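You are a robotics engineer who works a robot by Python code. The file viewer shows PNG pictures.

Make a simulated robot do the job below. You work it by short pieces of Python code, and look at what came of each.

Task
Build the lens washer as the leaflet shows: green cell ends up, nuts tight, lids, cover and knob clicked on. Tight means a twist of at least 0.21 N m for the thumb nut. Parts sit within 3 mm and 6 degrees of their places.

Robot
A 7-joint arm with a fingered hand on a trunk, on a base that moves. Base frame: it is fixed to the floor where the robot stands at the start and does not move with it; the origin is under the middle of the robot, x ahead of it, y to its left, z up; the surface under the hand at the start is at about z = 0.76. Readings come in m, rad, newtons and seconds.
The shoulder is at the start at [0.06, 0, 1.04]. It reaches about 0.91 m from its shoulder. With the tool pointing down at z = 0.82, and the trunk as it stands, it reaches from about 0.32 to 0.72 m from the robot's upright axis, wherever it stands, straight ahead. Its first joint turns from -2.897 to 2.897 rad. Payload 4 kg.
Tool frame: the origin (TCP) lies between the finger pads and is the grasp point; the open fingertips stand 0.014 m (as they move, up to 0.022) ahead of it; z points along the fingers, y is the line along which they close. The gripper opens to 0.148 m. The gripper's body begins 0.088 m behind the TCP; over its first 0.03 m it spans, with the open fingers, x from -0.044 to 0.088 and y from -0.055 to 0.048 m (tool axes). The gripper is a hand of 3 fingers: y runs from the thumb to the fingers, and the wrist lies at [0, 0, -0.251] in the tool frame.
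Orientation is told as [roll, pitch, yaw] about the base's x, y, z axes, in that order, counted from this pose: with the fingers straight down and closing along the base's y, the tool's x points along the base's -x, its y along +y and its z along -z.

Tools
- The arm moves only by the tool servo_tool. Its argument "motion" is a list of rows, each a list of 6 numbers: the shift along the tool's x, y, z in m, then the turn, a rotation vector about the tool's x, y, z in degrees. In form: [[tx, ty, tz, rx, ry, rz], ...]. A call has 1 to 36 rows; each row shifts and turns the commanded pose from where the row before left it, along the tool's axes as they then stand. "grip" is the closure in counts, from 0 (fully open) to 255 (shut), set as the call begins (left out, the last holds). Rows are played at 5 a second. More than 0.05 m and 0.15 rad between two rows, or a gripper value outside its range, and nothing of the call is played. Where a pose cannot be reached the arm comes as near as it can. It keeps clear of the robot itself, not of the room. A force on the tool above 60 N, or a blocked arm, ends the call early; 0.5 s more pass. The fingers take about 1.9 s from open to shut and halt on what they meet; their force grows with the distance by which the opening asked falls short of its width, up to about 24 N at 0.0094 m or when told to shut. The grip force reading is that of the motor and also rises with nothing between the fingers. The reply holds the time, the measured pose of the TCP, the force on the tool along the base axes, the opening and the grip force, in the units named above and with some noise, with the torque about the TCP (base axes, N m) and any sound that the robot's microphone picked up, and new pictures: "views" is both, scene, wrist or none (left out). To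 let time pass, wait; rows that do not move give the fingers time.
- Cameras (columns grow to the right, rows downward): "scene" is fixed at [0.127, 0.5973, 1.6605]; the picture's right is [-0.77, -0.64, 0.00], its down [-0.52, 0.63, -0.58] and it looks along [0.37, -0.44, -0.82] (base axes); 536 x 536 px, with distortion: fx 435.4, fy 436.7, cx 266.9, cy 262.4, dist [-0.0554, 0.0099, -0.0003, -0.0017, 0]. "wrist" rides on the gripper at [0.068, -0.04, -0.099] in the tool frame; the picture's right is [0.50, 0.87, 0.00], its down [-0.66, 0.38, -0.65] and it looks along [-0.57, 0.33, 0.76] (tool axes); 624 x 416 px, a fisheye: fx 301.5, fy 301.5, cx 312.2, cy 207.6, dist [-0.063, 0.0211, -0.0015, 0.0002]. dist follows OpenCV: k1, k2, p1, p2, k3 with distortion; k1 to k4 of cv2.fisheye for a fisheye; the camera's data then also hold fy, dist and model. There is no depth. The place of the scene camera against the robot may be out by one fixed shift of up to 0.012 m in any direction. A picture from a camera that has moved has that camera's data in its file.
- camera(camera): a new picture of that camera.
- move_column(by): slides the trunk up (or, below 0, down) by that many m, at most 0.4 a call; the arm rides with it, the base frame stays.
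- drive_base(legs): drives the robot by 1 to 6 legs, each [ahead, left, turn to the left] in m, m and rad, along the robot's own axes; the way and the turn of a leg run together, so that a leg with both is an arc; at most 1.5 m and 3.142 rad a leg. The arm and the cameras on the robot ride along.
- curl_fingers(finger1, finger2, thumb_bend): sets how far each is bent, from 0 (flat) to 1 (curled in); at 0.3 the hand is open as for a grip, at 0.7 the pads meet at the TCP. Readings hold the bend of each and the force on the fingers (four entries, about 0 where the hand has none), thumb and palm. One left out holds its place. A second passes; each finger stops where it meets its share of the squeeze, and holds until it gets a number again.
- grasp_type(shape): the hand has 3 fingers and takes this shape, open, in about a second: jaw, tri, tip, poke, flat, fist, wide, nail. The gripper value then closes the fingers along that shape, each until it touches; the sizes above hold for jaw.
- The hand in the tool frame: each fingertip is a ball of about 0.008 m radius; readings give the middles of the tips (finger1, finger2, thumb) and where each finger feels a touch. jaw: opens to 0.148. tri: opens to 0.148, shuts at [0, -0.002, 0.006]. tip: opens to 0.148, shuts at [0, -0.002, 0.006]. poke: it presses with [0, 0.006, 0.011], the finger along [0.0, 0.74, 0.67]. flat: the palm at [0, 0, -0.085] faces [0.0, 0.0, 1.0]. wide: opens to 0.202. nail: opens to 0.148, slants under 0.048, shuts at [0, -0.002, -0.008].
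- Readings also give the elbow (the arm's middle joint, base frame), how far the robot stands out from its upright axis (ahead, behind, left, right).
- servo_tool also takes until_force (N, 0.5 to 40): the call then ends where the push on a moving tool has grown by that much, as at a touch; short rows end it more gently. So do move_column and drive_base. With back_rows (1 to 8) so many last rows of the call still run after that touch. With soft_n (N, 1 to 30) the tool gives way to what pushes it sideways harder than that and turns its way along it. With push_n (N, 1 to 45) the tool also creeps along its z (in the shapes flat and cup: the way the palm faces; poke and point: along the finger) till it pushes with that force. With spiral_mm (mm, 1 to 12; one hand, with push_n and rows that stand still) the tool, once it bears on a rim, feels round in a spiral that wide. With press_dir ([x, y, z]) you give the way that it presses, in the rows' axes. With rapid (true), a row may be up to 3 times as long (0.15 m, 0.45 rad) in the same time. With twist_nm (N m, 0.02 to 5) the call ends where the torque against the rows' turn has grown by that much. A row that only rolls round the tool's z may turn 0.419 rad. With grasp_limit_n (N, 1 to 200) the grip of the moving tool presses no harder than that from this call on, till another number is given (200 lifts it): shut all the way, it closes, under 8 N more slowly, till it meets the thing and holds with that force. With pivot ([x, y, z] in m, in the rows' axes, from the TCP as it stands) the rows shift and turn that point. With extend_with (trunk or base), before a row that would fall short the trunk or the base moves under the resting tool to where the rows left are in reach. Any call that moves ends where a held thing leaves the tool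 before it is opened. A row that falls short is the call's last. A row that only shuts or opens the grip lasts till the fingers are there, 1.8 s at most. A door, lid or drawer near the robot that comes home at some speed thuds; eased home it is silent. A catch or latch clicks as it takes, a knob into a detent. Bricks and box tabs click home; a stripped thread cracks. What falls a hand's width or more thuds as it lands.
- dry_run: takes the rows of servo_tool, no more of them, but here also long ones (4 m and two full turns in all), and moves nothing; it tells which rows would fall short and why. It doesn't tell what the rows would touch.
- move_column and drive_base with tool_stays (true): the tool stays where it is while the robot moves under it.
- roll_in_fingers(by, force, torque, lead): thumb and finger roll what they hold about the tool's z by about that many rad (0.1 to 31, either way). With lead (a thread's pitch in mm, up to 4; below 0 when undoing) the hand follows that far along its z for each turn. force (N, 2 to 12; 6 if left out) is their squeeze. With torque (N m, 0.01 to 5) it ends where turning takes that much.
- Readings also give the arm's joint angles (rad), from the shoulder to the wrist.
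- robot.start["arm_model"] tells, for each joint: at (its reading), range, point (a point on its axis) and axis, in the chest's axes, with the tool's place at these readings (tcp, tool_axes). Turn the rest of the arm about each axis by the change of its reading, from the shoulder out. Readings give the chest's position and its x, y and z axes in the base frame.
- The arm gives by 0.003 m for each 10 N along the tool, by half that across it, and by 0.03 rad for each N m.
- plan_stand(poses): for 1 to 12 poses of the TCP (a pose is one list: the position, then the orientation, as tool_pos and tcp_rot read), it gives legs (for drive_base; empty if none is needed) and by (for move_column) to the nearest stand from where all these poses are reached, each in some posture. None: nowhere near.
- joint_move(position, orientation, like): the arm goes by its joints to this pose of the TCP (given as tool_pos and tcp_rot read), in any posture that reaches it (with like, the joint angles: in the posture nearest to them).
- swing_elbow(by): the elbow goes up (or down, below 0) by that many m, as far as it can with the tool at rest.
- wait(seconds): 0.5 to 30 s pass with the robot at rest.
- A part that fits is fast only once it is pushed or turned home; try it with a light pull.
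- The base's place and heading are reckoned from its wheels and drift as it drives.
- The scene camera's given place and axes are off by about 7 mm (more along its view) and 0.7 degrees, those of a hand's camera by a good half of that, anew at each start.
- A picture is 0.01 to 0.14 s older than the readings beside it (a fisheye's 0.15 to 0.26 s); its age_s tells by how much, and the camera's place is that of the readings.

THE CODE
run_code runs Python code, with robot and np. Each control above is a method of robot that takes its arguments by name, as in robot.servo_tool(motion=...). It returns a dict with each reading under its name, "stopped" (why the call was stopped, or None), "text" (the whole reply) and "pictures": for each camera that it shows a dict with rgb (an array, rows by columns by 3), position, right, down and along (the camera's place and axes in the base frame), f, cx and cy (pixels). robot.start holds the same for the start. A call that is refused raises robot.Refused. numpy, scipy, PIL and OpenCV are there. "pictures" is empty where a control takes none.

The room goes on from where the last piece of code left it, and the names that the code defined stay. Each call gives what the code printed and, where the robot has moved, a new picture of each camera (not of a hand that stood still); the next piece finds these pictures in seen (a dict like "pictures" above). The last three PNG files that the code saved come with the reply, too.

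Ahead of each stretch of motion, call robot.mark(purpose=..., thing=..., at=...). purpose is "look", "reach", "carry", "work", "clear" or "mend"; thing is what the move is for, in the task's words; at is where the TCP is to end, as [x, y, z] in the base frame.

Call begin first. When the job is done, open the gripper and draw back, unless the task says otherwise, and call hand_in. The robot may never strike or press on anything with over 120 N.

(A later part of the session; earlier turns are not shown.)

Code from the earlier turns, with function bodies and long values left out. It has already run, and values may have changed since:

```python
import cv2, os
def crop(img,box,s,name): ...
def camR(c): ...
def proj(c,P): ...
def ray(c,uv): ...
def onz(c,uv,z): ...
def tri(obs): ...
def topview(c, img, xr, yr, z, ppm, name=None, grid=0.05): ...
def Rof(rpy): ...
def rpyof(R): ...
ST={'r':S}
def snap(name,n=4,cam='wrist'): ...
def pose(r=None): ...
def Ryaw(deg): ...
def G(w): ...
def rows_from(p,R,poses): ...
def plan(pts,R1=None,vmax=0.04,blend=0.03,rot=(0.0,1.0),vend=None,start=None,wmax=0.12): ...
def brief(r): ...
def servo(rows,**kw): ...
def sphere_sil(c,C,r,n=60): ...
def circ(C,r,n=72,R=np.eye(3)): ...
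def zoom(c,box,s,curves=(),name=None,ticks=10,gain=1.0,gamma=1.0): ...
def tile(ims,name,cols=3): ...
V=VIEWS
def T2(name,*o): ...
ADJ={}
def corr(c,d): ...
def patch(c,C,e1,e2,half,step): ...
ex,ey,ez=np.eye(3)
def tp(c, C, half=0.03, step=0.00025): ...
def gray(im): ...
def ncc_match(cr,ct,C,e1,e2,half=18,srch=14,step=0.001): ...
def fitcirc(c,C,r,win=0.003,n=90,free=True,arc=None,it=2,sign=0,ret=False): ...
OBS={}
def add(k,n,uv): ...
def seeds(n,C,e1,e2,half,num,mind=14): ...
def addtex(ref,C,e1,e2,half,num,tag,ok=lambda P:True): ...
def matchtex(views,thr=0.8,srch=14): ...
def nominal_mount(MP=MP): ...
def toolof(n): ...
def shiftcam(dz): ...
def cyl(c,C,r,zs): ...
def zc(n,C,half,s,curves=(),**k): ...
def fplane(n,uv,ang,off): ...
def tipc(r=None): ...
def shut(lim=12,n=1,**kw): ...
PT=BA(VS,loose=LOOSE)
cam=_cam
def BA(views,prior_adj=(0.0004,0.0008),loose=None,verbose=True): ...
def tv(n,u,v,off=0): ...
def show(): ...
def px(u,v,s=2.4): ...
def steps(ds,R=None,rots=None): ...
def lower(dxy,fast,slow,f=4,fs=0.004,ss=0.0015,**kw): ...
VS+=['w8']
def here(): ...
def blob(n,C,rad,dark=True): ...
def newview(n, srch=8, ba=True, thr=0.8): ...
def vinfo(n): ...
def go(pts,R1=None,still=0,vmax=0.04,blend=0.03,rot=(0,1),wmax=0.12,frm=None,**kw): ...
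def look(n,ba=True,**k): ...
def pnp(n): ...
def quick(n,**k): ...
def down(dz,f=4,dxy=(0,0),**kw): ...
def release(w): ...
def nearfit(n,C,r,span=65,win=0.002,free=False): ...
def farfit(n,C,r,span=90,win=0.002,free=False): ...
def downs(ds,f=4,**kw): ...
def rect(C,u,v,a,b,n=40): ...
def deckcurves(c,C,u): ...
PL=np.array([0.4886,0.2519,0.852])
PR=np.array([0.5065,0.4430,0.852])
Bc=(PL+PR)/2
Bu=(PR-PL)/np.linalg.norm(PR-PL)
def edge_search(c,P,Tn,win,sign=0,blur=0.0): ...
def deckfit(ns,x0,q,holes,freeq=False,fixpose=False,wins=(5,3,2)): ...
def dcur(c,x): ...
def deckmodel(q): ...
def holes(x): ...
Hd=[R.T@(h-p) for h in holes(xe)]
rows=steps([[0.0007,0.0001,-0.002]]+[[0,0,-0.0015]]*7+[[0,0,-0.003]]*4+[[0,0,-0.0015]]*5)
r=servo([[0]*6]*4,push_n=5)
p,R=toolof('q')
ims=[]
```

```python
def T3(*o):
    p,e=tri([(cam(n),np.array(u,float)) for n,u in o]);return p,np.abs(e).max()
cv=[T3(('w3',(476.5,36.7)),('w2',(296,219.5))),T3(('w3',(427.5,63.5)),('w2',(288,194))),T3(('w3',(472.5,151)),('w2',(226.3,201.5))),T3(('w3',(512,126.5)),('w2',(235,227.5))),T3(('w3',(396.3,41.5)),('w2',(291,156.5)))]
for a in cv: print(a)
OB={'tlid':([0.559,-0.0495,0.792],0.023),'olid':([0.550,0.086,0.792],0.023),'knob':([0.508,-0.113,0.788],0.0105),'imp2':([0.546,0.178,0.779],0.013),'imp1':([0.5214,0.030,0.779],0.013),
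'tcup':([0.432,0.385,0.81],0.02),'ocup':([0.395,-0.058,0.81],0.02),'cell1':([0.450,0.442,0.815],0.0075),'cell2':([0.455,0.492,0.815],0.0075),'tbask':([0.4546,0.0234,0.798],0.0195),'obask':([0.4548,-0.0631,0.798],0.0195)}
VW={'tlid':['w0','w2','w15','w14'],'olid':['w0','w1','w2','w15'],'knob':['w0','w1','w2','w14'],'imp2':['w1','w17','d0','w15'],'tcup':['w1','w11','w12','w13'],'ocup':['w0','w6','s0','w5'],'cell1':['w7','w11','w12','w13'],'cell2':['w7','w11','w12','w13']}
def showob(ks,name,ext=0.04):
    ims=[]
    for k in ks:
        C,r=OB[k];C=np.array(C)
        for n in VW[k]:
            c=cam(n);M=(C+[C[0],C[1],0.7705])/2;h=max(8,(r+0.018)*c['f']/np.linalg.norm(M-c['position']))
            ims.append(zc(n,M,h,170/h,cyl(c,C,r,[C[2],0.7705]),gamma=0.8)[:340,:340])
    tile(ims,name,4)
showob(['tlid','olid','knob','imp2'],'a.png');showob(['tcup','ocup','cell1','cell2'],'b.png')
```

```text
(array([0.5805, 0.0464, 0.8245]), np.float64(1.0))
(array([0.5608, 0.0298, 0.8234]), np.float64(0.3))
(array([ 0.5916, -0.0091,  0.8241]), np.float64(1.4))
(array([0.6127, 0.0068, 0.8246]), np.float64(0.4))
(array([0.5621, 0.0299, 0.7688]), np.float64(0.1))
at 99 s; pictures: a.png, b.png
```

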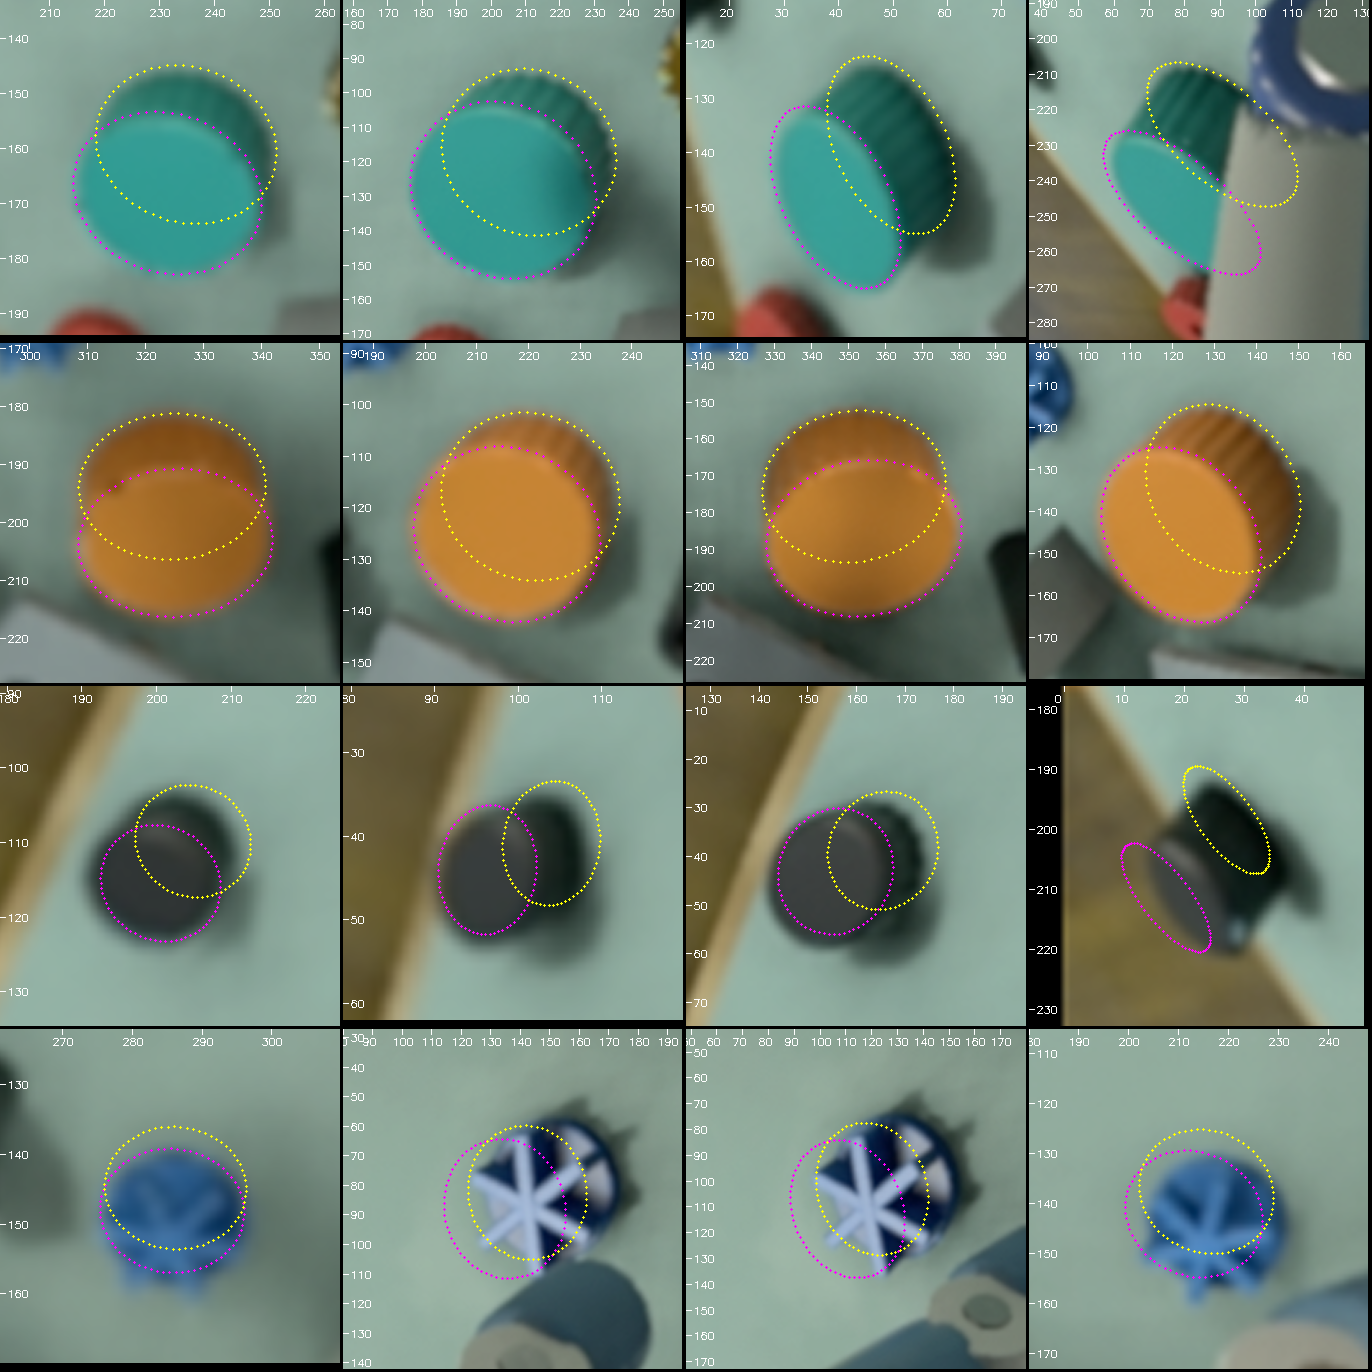

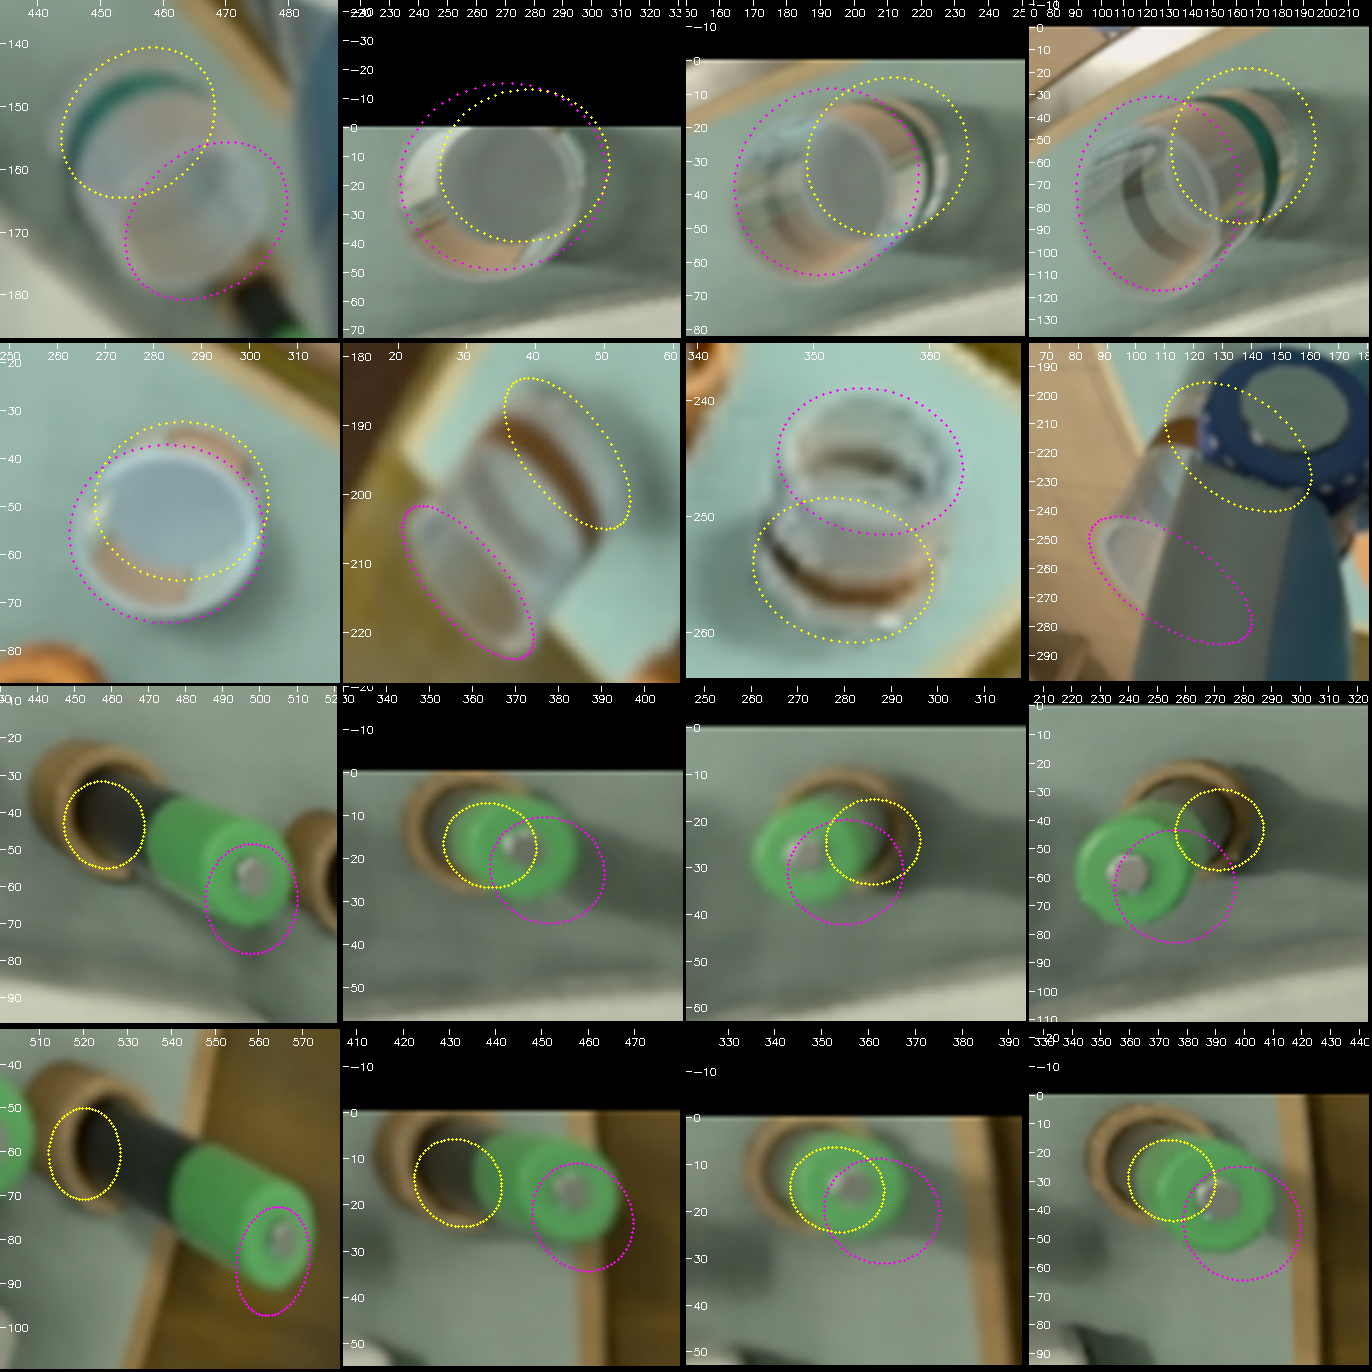

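```python
for k,o in {'cell1':[('w7',(498.5,57)),('w11',(371.5,16.5)),('w12',(272,26.5)),('w13',(240,58.5))],'cell2':[('w7',(565,80)),('w11',(456,16.5)),('w12',(357,14)),('w13',(390,36.5))],'imp2':[('w17',(143.5,88)),('d0',(118.5,111)),('w15',(216,145)),('w1',(286,150.5))],'knob':[('w0',(200.5,116)),('w1',(97,44.5)),('w2',(154,44.5)),('w14',(21.5,212))]}.items():
    P,e=T3(*o);print(k,P,e);OB[k]=(list(P),OB[k][1])
OB['tcup']=([0.435,0.383,0.81],0.02)
OB.update({'nut1':([0.6275,-0.0479,0.784],0.015),'nut2':([0.6112,-0.1146,0.784],0.015),'tubeA':([0.5589,0.2653,0.817],0.0105),'tubeB':([0.5566,0.2423,0.817],0.0105),'shaft':([0.5731,0.433,0.803],0.003),
'postL':(list(PL),0.0036),'postR':(list(PR),0.0036),'ringL':(list(Bc-0.037*Bu+[0,0,-0.0105]),0.0222),'ringR':(list(Bc+0.037*Bu+[0,0,-0.0105]),0.0222)})
BX={'cover':([0.5864,0.0185,0.824],np.radians(-51.2),0.0255,0.0135),'deck':([Bc[0],Bc[1],0.8345],np.radians(84.65),0.1133,0.028),'base':([0.526,0.345,0.792],np.radians(84.65),0.117,0.060)}
def fingerpts(w):
    rt=w/2+0.008
    dj=(np.interp(rt,[0.008,0.015,0.035,0.044,0.082],[0.026,0.032,0.047,0.054,0.076]),np.interp(rt,[0.008,0.035,0.082],[-0.013,-0.016,-0.021]))
    mj=(np.interp(rt,[0.008,0.015,0.035,0.044,0.082],[0.043,0.0465,0.059,0.063,0.066]),np.interp(rt,[0.008,0.035,0.082],[-0.041,-0.046,-0.051]))
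    K=np.array([(rt,0.006,0.0085),(*dj,0.011),(*mj,0.013),(0.042,-0.11,0.016)])
    return np.concatenate([np.linspace(K[i],K[i+1],10) for i in range(3)])
def clearance(p,yaw,ws,skip=()):
    best=(1,None)
    for w in ws:
        K=fingerpts(w)
        for a in(-90,30,150):
            an=np.radians(yaw+a);P=np.c_[p[0]+K[:,0]*np.cos(an),p[1]+K[:,0]*np.sin(an),p[2]-K[:,1]]
            for k,(C,r) in OB.items():
                if k in skip: continue
                dh=np.hypot(P[:,0]-C[0],P[:,1]-C[1])-r;dv=P[:,2]-C[2]
                d=(np.hypot(np.maximum(dh,0),np.maximum(dv,0))+np.minimum(np.maximum(dh,dv),0)-K[:,2]).min()
                if d<best[0]: best=(d,k)
            for k,(C,th,a_,b_) in BX.items():
                if k in skip: continue
                dx=P[:,0]-C[0];dy=P[:,1]-C[1];u=abs(dx*np.cos(th)+dy*np.sin(th))-a_;v=abs(-dx*np.sin(th)+dy*np.cos(th))-b_;dv=P[:,2]-C[2]
                d=(np.sqrt(np.maximum(u,0)**2+np.maximum(v,0)**2+np.maximum(dv,0)**2)+np.minimum(np.max([u,v,dv],0),0)-K[:,2]).min()
                if d<best[0]: best=(d,k)
    return best
def scan(p,ws,skip=()):
    print(' '.join('%d:%.0f%s'%(y,c[0]*1000,c[1][:5]) for y in range(-120,0,10) for c in[clearance(p,y,ws,skip)]))
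for k in('nut1','nut2'): print(k);scan([*OB[k][0][:2],0.786],[0.03,0.044],[k])
for k,P in(('postL',PL),('postR',PR)): print(k);scan([P[0],P[1],0.850],[0.03,0.040],[k,'deck'])
```

```text
cell1 [0.4456 0.4387 0.8196] 0.6
cell2 [0.4506 0.4887 0.8186] 0.8
imp2 [0.5503 0.1796 0.7772] 2.1
knob [ 0.5112 -0.1145  0.7836] 1.2
nut1
-120:3cover -110:2tlid -100:-2tlid -90:-3tlid -80:-3tlid -70:1tlid -60:2cover -50:-7cover -40:-11cover -30:-12cover -20:-12cover -10:-6cover
nut2
-120:14tlid -110:19tlid -100:15nut1 -90:11nut1 -80:8nut1 -70:8nut1 -60:10nut1 -50:14nut1 -40:13tlid -30:10tlid -20:9tlid -10:10tlid
postL
-120:18ringL -110:13ringL -100:8ringL -90:4ringL -80:2ringL -70:0ringL -60:0ringL -50:2ringL -40:4ringL -30:8ringL -20:13ringL -10:18ringL
postR
-120:0ringR -110:2ringR -100:4ringR -90:8ringR -80:13ringR -70:18ringR -60:18ringR -50:13ringR -40:8ringR -30:4ringR -20:2ringR -10:0ringR
at 99 s; pictures: none, as the robot has not moved
```

```python
robot.mark(purpose='clear',thing='deck',at=[0.514,0.346,0.885])
release(0.10)
p,R=toolof('q')
r=go([[p[0],p[1],0.887]],frm='q',vmax=0.03)
g=np.array(OB['nut1'][0])
robot.mark(purpose='reach',thing='first thumb nut',at=[g[0],g[1],0.786])
r=robot.grasp_type(shape='tip');ST['r']=r;brief(r);print(r['fingertips'])
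r=go([[0.56,0.2,0.895],[g[0],g[1],0.885],[g[0],g[1],0.842]],Ryaw(-115),grip=G(0.041),still=2,blend=0.04,vmax=0.045)
print(r['fingertips'],tipc())
c=look('w20');p,R=toolof('w20');s=snap('s6',4,'scene');ADJ['s6']=ADJ['s0']
zoom(c,(160,20,460,300),4,cyl(c,g,0.0148,[g[2]]),name='a.png',ticks=20);
```

```text
t=101.7 p [0.5131 0.3451 0.8371] rpy [ -0.11  -0.06 -95.45] F [-0.7, -0.4, 0.6] T [-0.01, 0.01, 0.03] w 0.0996 ff 0.0 stop: None
   > mean force: [-0.08, 0.09, 0.34]
   > joints allow a turn about the tool's z of: [3.316, -4.363]
t=102.5 p [0.514  0.3435 0.8849] rpy [ -0.06   0.06 -95.45] F [-0.1, -1.1, -0.4] T [0.02, 0.02, -0.01] w 0.0994 ff 0.1 stop: None
   > joints allow a turn about the tool's z of: [3.316, -4.363]
t=103.4 p [0.5136 0.3438 0.8845] rpy [ -0.11  -0.06 -95.45] F [-1.1, 0.6, 0.3] T [0.0, 0.0, -0.03] w 0.1451 ff 0.0 stop: None
[[0.0706, 0.041, 0.0064], [-0.0704, 0.0413, 0.0054], [-0.0004, -0.0812, 0.0053]]
t=106.9 p [ 0.624  -0.0501  0.8404] rpy [  -0.23   -0.11 -115.45] F [0.1, 0.4, -0.6] T [-0.01, -0.01, 0.0] w 0.0401 ff 0.0 stop: None
   > mean force: [-0.16, -0.25, -0.27]
   > joints allow a turn about the tool's z of: [3.491, -3.491]
[[0.0247, 0.0141, 0.0059], [-0.0239, 0.0144, 0.0057], [-0.0006, -0.0286, 0.0053]] (array([ 0.0003, -0.0003,  0.0056]), np.float64(0.028320518519255718))
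{'w20': 7}
w20 7 med 0.12 >1: [] TCP [ 0.6254 -0.0476  0.8415] [  -0.17   -0.19 -115.38] -read [1.4 2.5 1.1]
at 107 s; pictures: scene, wrist, a.png
```

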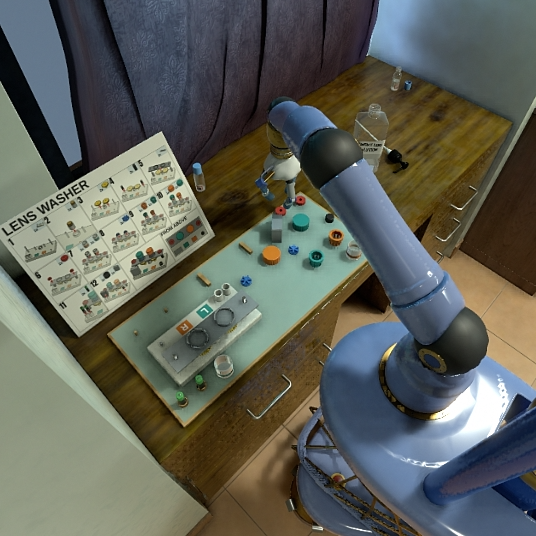

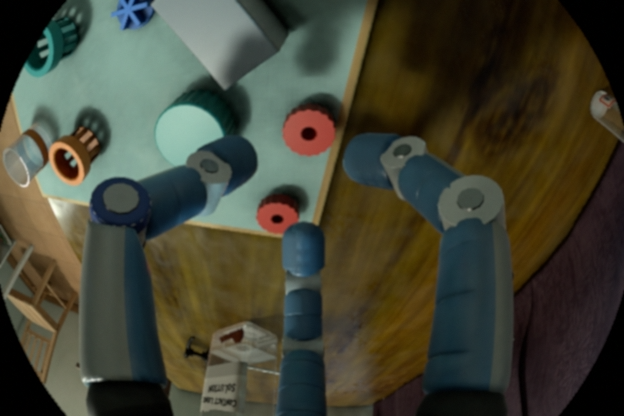

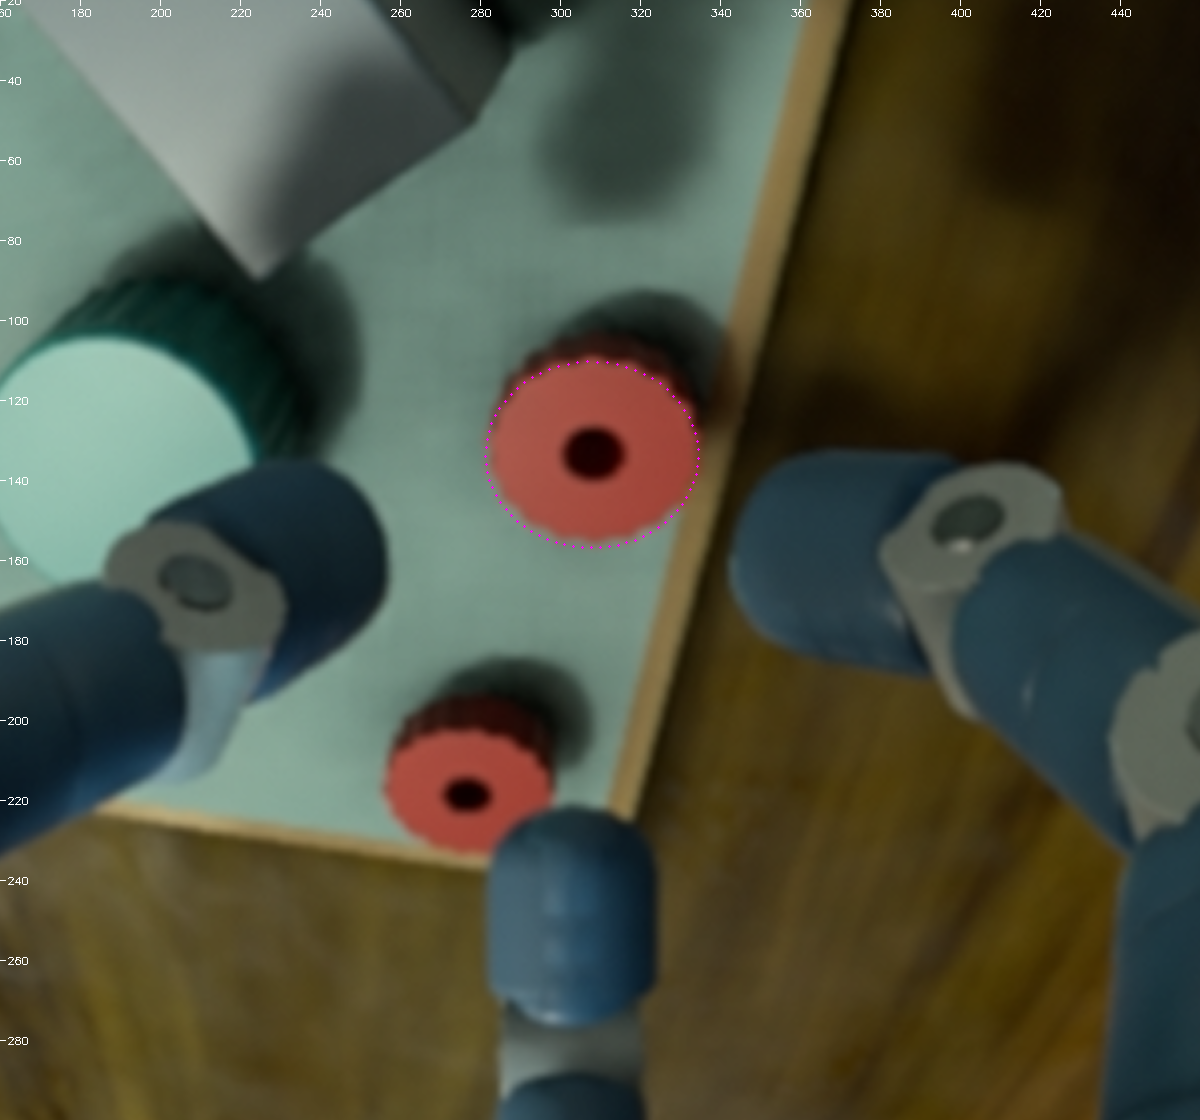

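```python
add('nut1','w20',blob('w20',g,0.004));add('nut2','w20',blob('w20',OB['nut2'][0],0.004));add('nut1','w17',(206.3,330.2))
add('cv3','w20',(224,90));add('cv3','w3',(472.5,151));add('cv3','w2',(226.3,201.5));add('cv4','w20',(278.5,50.5));add('cv4','w3',(512,126.5));add('cv4','w2',(235,227.5))
BA(VS,verbose=False);vinfo('w20');print([PT[k] for k in('nut1','nut2','cv3','cv4')])
g=PT['nut1'].copy();print([ (y,clearance([g[0],g[1],0.786],y,[0.04],['nut1'])) for y in(-118,-115,-112)])
r=go([[g[0],g[1],0.82],[g[0],g[1],0.791]],Ryaw(-115),still=2,vmax=0.015,frm='w20',until_force=5)
c=quick('q');p,R=toolof('q');C=onz(c,blob('q',g,0.004),g[2])[0];d=C-p;print('rel',d*1000,tipc())
zoom(c,(160,60,460,300),4,cyl(c,C,0.0148,[g[2],g[2]-0.010]),name='a.png',ticks=20);
```

```text
w20 11 med 0.12 >1: [] TCP [ 0.6253 -0.048   0.842 ] [  -0.22   -0.15 -115.24] -read [1.3 2.1 1.6]
[array([ 0.6277, -0.0482,  0.7835]), array([ 0.6109, -0.1148,  0.7838]), array([ 0.5922, -0.0095,  0.8244]), array([0.613 , 0.0068, 0.8239])]
[(-118, (np.float64(0.004602466255707028), 'cover')), (-115, (np.float64(0.004945300905552142), 'tlid')), (-112, (np.float64(0.0034699666081430026), 'tlid'))]
t=109.5 p [ 0.6276 -0.0489  0.7911] rpy [   0.      0.34 -114.88] F [-0.8, -0.1, -0.3] T [-0.01, 0.03, 0.0] w 0.0401 ff 0.0 stop: None
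   > mean force: [0.05, -0.26, -0.35]
   > joints allow a turn about the tool's z of: [3.491, -3.491]
{'q': 2}
q 2 med 0.39 >1: [] TCP [ 0.6269 -0.048   0.7922] [   0.04    0.28 -114.96] -read [-0.7  0.9  1.1]
rel [ 0.1561 -0.3526 -8.6955] (array([ 0.0003, -0.0003,  0.0056]), np.float64(0.028320518519255718))
at 110 s; pictures: scene, wrist, a.png
```

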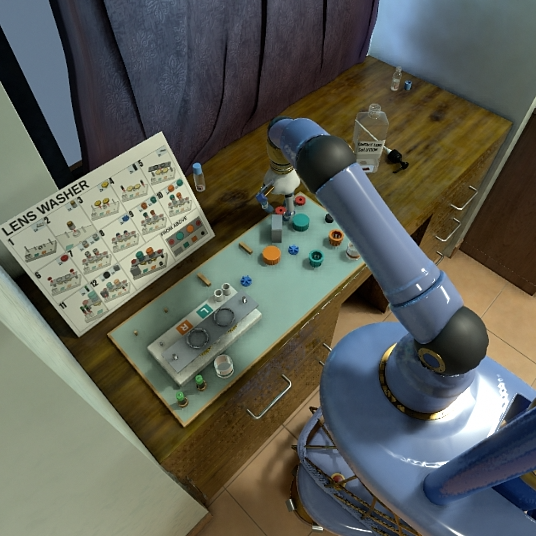

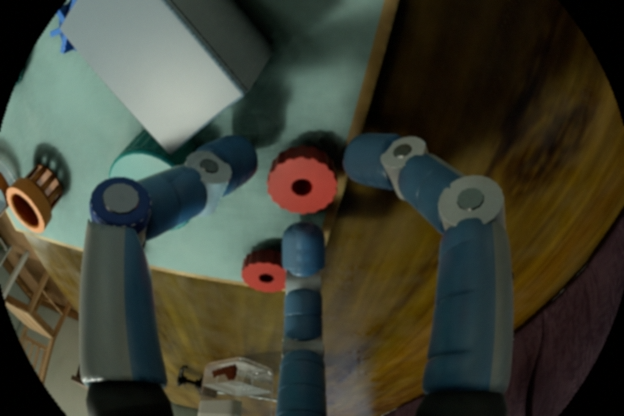

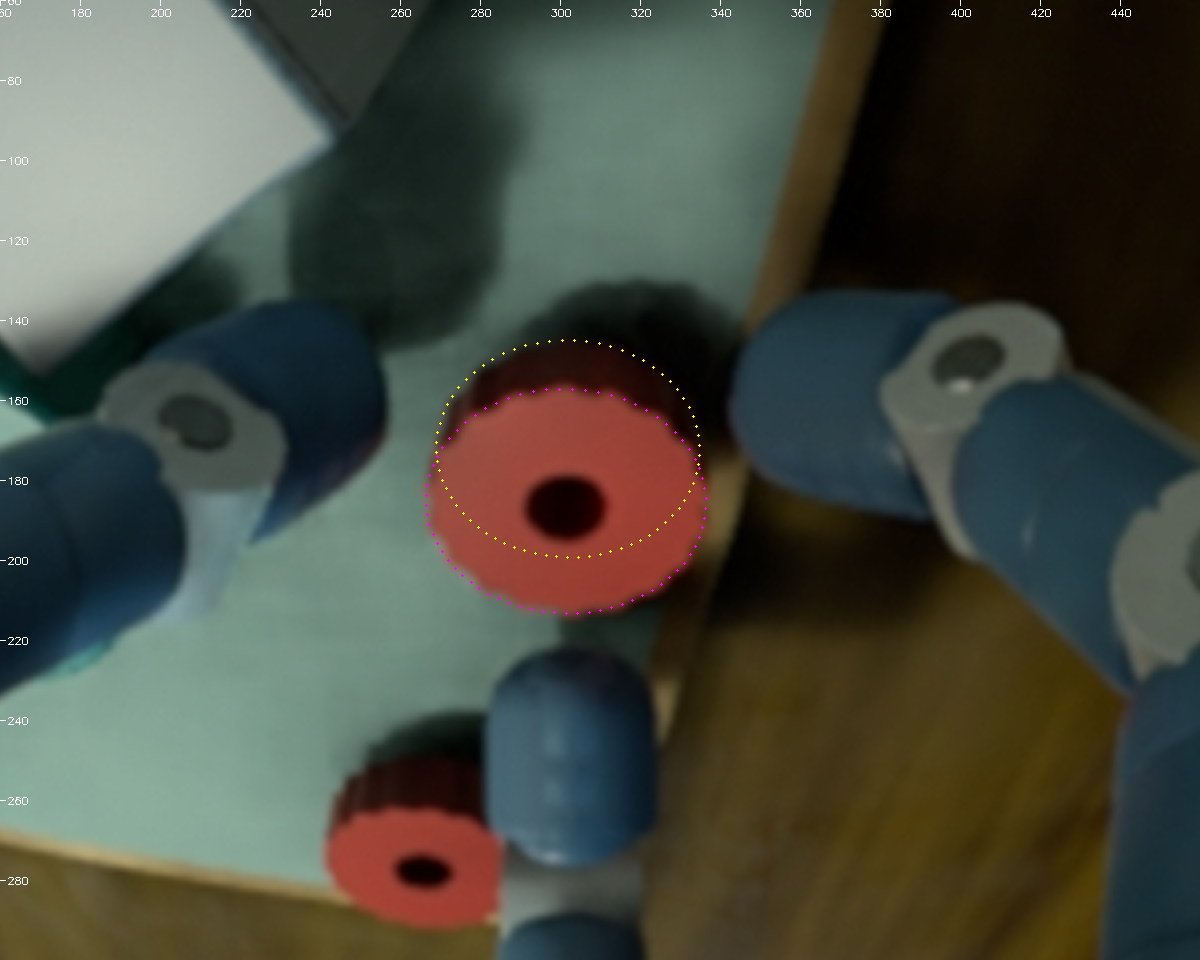

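```python
r=downs([[0,0,-0.0032],[0,0,-0.003]],f=3)
r=shut(10)
c=quick('q');p,R=toolof('q');C=onz(c,blob('q',g,0.004),g[2])[0];HELD=R.T@(C-p);print('held',HELD*1000)
assert 0.022<r['gripper_width']<0.032
robot.mark(purpose='carry',thing='first thumb nut',at=[PL[0],PL[1],0.866])
r=go([[p[0],p[1],0.885],[PL[0],PL[1],0.92],[PL[0],PL[1],0.893]],Ryaw(-122),still=2,blend=0.035,rot=(0.3,0.8),frm='q')
c=look('w21');p,R=toolof('w21');print(r['fingertips'],tipc());Hc=p+R@HELD
zoom(c,(220,70,390,250),6,cyl(c,Hc,0.0148,[Hc[2],Hc[2]-0.010])+cyl(c,PL,0.0036,[0.852,0.8345])+cyl(c,Hc,0.0042,[Hc[2]]),name='a.png');print(Hc,onz(c,blob('w21',Hc,0.004),Hc[2]))
```

```text
t=110.3 p [ 0.6267 -0.0495  0.7858] rpy [   0.11    0.34 -114.88] F [0.5, -0.3, -0.1] T [0.02, -0.01, 0.01] w 0.0401 ff 0.0 stop: None
   > joints allow a turn about the tool's z of: [3.491, -3.491]
here [ 0.6279 -0.0483  0.7858] [[0.0247, 0.0141, 0.0059], [-0.0239, 0.0144, 0.0057], [-0.0006, -0.0286, 0.0053]]
t=111.7 p [ 0.6265 -0.0494  0.7858] rpy [   0.      0.34 -114.88] F [0.5, -0.2, 0.3] T [0.02, 0.01, 0.01] w 0.0246 ff 10.0 stop: None
   > mean force: [-0.14, -0.04, 0.14]
   > touch: [[0.012, 0.0069, 0.006], [-0.0129, 0.007, 0.0055], [0.0003, -0.0141, 0.0063]]
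   > joints allow a turn about the tool's z of: [3.491, -3.491]
[[0.0165, 0.0099, 0.0058], [-0.0164, 0.0101, 0.0055], [0.0002, -0.0199, 0.0056]] [9.2, 9.4, 0.0, 0.1, 8.9, 0.0] (array([-0.    , -0.0004,  0.0056]), np.float64(0.019475767355977662))
{'q': 6}
q 6 med 0.24 >1: ['D107', 'E48'] TCP [ 0.6275 -0.0484  0.7851] [   0.06    0.37 -114.81] -read [ 1.   1.  -0.7]
held [-0.6995  0.1384  1.588 ]
t=115.6 p [0.4904 0.2524 0.8935] rpy [   0.06    0.11 -121.87] F [0.5, 0.0, -0.1] T [0.0, -0.02, -0.02] w 0.0246 ff 10.3 stop: None
   > mean force: [-0.03, 0.16, 0.0]
   > touch: [[0.0132, 0.0067, 0.0061], [-0.0135, 0.007, 0.0065], [-0.0001, -0.014, 0.006]]
   > joints allow a turn about the tool's z of: [3.142, -4.712]
{'w21': 23}
w21 23 med 0.05 >1: [] TCP [0.4904 0.253  0.8923] [   0.08    0.07 -121.96] -read [ 0.   0.6 -1.2]
[[0.0165, 0.0099, 0.0058], [-0.0166, 0.0104, 0.0062], [0.0002, -0.0199, 0.0056]] (array([-0.0002, -0.0003,  0.0059]), np.float64(0.019585383361750544))
[0.4902 0.2524 0.8907] [[0.4904 0.2519 0.8907]]
at 116 s; pictures: scene, wrist, a.png
```

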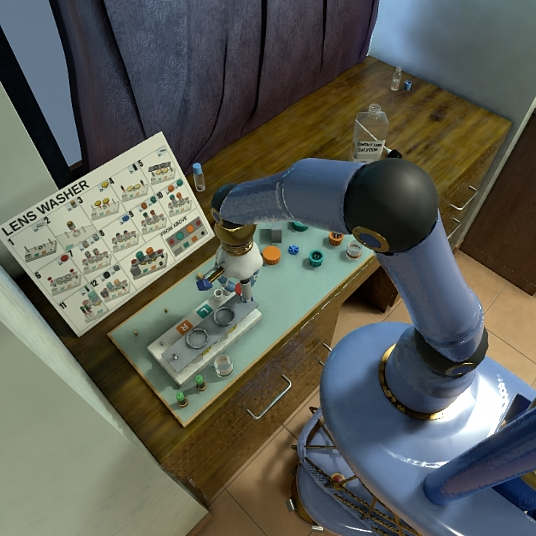

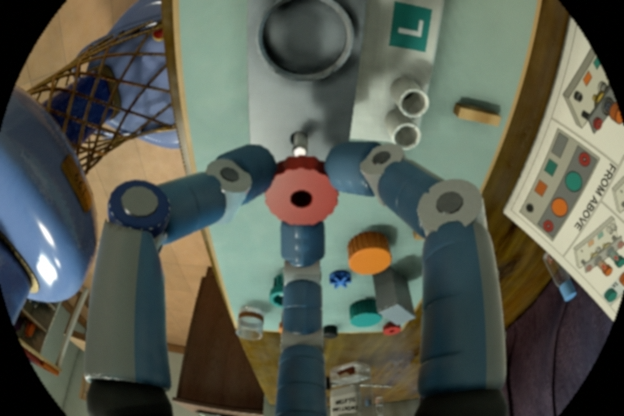

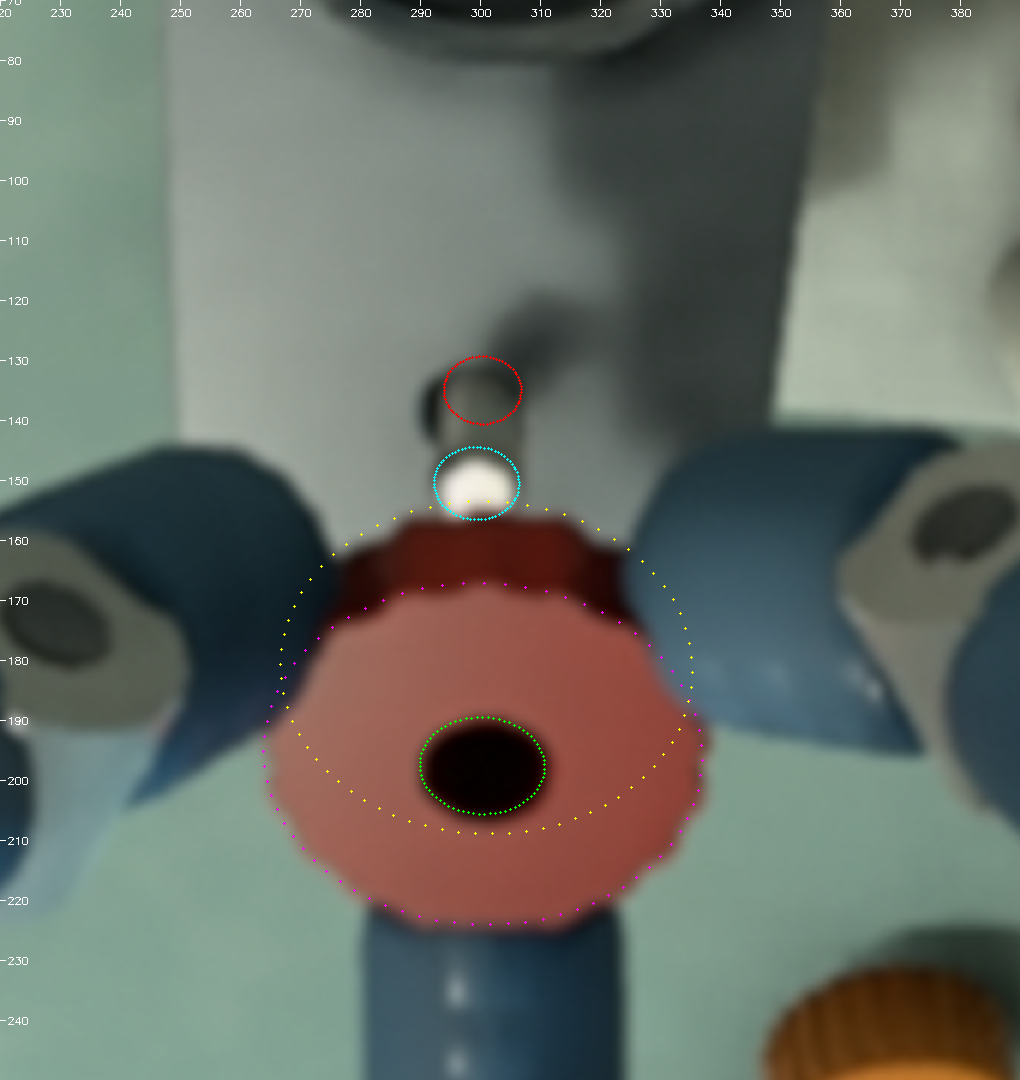

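```python
HELD=R.T@(np.array([0.4904,0.2520,0.8907])-p);Pt=np.array([0.4886,0.2515,0.852]);T=Pt-R@HELD
r=go([[T[0],T[1],0.884],[T[0],T[1],0.8715]],Ryaw(-122),still=2,vmax=0.012,frm='w21')
c=quick('q');p,R=toolof('q');e=Pt-(p+R@HELD);print('err',e*1000)
if np.hypot(*e[:2])<0.0018:
    r=downs([[e[0],e[1],-0.0015]]+[[0,0,-0.0015]]*16,f=3)
    c=quick('q');p,R=toolof('q');print('err',(Pt-(p+R@HELD))*1000);zoom(c,(220,90,390,250),6,name='a.png');
```

```text
t=116.6 p [0.488  0.2522 0.8711] rpy [  -0.06    0.   -122.5 ] F [0.4, 0.5, 0.5] T [-0.01, 0.05, 0.0] w 0.0246 ff 9.9 stop: None
   > mean force: [-0.37, 0.14, -0.71]
   > touch: [[0.013, 0.0067, 0.006], [-0.0126, 0.0064, 0.0052], [0.0003, -0.0142, 0.006]]
   > joints allow a turn about the tool's z of: [3.142, -4.712]
{'q': 12}
q 12 med 0.13 >1: [] TCP [0.489  0.2543 0.8713] [   0.04   -0.07 -122.31] -read [1.  2.1 0.2]
err [ -0.3648  -1.7347 -17.7154]
t=118.1 p [0.4869 0.2508 0.867 ] rpy [  -0.06    0.   -122.5 ] F [1.0, 0.6, -0.2] T [-0.01, 0.0, -0.01] w 0.0245 ff 9.9 stop: stopped in row 5: the force on the tool changed by as much as was asked; the commanded pose now lies on the row's line, as far along as the tool got
   > touch: [[0.0128, 0.0071, 0.0053], [-0.0125, 0.0071, 0.0064], [-0.0001, -0.0141, 0.0062]]
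   > joints allow a turn about the tool's z of: [3.142, -4.712]
   > stopped in row 5: the force on the tool changed by as much as was asked; the commanded pose now lies on the row's line, as far along as the tool got
here [0.4885 0.2516 0.8668] [[0.0165, 0.0099, 0.0058], [-0.0166, 0.0104, 0.0062], [0.0002, -0.0199, 0.0056]]
{'q': 11}
q 11 med 0.07 >1: [] TCP [0.4884 0.2508 0.8662] [   0.      0.01 -122.37] -read [ 1.5  0.  -0.8]
err [  0.2252   1.7227 -12.6424]
at 118 s; pictures: scene, wrist, a.png
```

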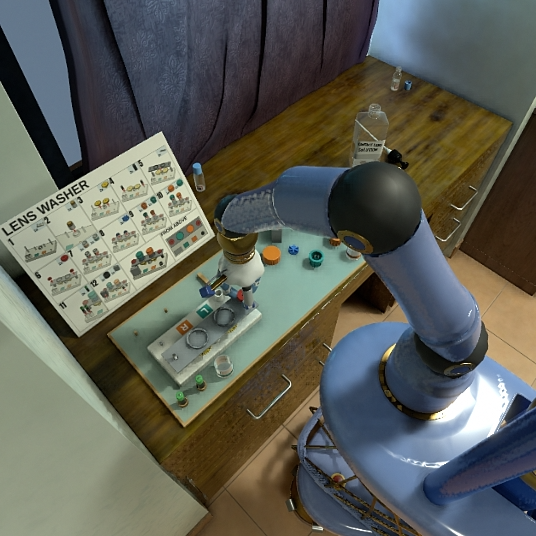

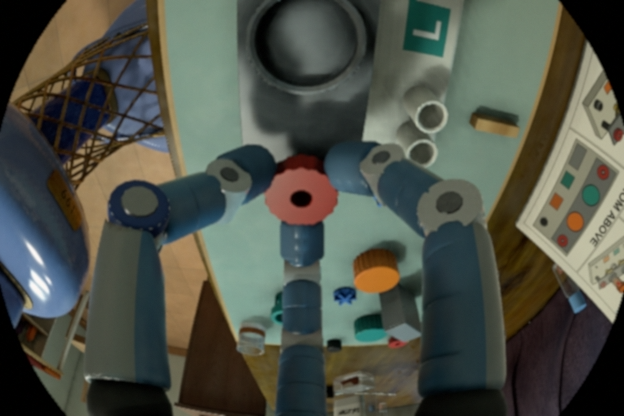

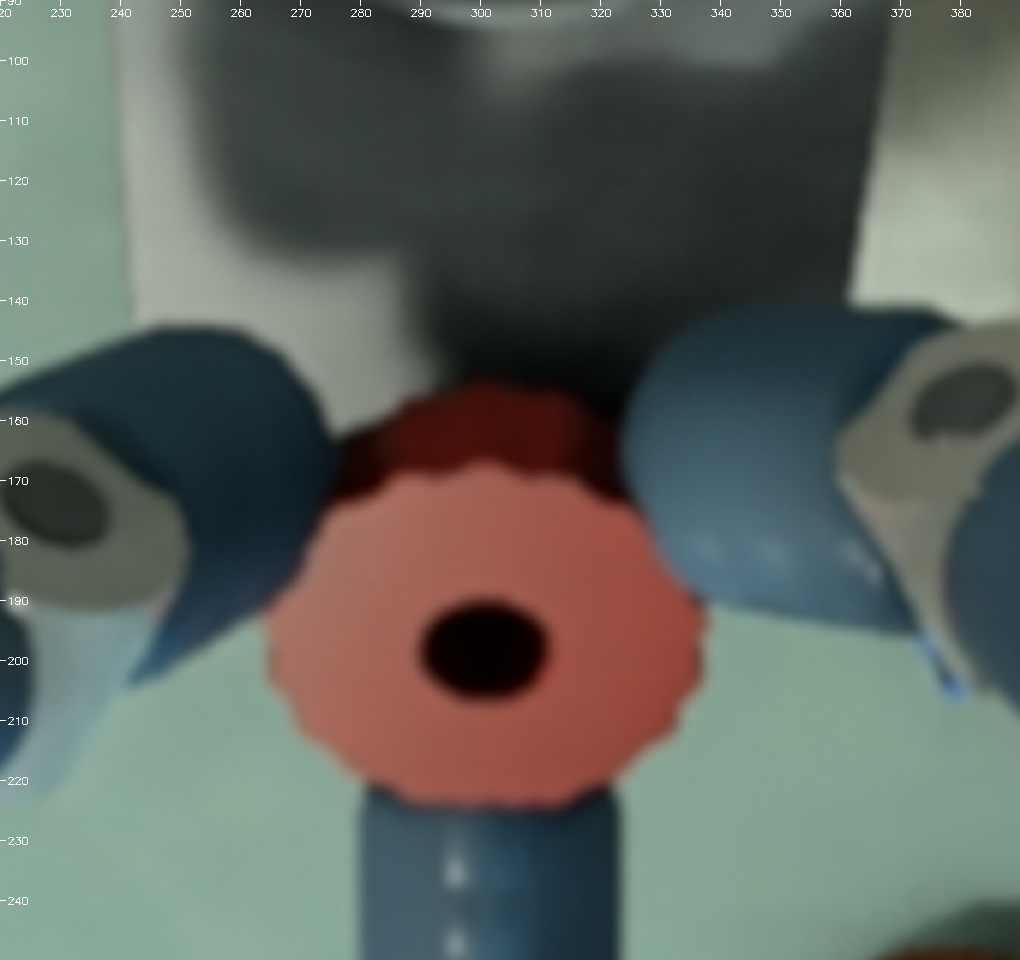

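```python
V['n0']=V['q'];ADJ['n0']=ADJ['q']
feats={'labL':(PT['labL'],0.0005),'tubeA':(PT['tubeA'],0.0004),'tubeB':(PT['tubeB'],0.0004),'ring':(np.array([*OB['ringL'][0][:2],0.8425]),0.0008),'olid':(np.array(OB['olid'][0]),0.001)}
ims=[]
for k,(P,st) in feats.items():
    a=patch(cam('w21'),P,ex,ey,32,st);b=patch(cam('n0'),P,ex,ey,32,st);ims+=[cv2.resize(x,None,fx=4,fy=4,interpolation=cv2.INTER_CUBIC) for x in(a,b)]
    m=ncc_match(cam('w21'),cam('n0'),P,ex,ey,half=30,srch=10,step=st)
    if m: print(k,m[1],(onz(cam('n0'),m[0],P[2])[0]-P)*1000)
tile(ims,'a.png',4)
```

```text
labL 0.9219086766242981 [-0.2505 -0.2252  0.    ]
tubeA 0.9224995970726013 [-0.21   -0.3263  0.    ]
tubeB 0.857112467288971 [-0.0327 -0.1201  0.    ]
olid 0.883294403553009 [-0.1525  0.0977  0.    ]
at 118 s; pictures: a.png
```

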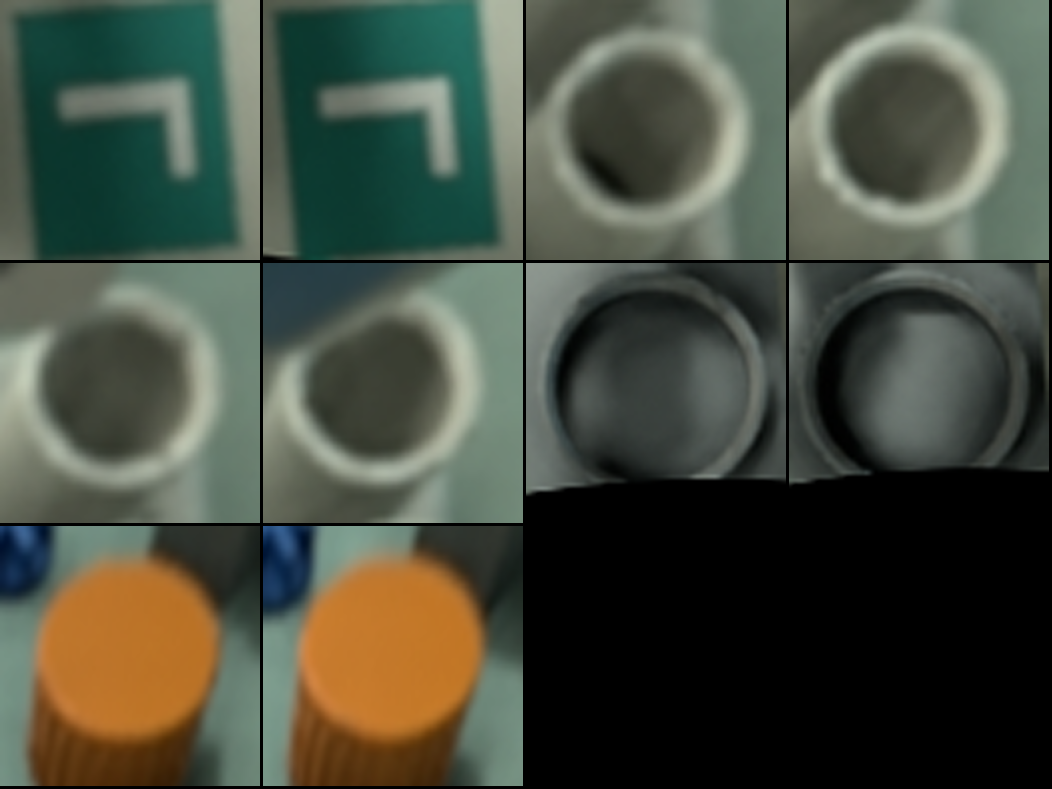

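```python
def reloc(n,ref,feats,rot=0.0012):
    """pose of view n from near features seen in view ref, plus the map"""
    for k,(P,st) in feats.items():
        m=ncc_match(cam(ref),cam(n),P,ex,ey,half=30,srch=12,step=st)
        if m and m[1]>0.75:
            for j in range(3):
                kk='near_%s_%d'%(k,j);PT[kk]=np.array(P);OBS[kk]={ref:proj(cam(ref),P)[0],'_':0,n:m[0]}
    pnp(n)
    for k in [k for k in OBS if k.startswith('near_')]: del OBS[k],PT[k]
r=servo(steps([[0.0001,0.0012,0.0002],[0,0,0]]))
r=servo([[0]*6]*5,push_n=3);print(r['fingertips'])
c=quick('q');reloc('q','w21',feats);c=cam('q');p,R=toolof('q');print('err',(Pt-(p+R@HELD))*1000);zoom(c,(220,90,390,250),6,name='a.png');
```

```text
t=118.9 p [0.4867 0.2513 0.8671] rpy [  -0.06    0.   -122.5 ] F [-0.2, -0.5, -0.2] T [-0.02, -0.01, 0.0] w 0.0245 ff 9.5 stop: None
   > touch: [[0.013, 0.0071, 0.0057], [-0.0128, 0.0075, 0.0059], [0.0002, -0.0142, 0.0055]]
   > joints allow a turn about the tool's z of: [3.142, -4.712]
t=120.1 p [0.4885 0.251  0.8627] rpy [  -0.06    0.   -122.5 ] F [0.2, -0.5, -0.1] T [0.03, 0.0, 0.01] w 0.0245 ff 10.4 stop: None
   > mean force: [0.13, 0.1, -0.1]
   > touch: [[0.0132, 0.0072, 0.0062], [-0.0133, 0.0069, 0.0058], [0.0005, -0.0139, 0.0059]]
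   > joints allow a turn about the tool's z of: [3.142, -4.712]
[[0.0165, 0.0099, 0.0058], [-0.0166, 0.0104, 0.0062], [0.0002, -0.0199, 0.0056]]
{'q': 9}
q 9 med 0.09 >1: [] TCP [0.4889 0.2516 0.863 ] [   0.03   -0.06 -122.43] -read [0.4 0.6 0.3]
q 18 med 0.12 >1: [] TCP [0.4886 0.252  0.8632] [   0.04   -0.09 -122.45] -read [0.1 1.  0.5]
err [ 0.012   0.5654 -9.6018]
at 120 s; pictures: scene, wrist, a.png
```

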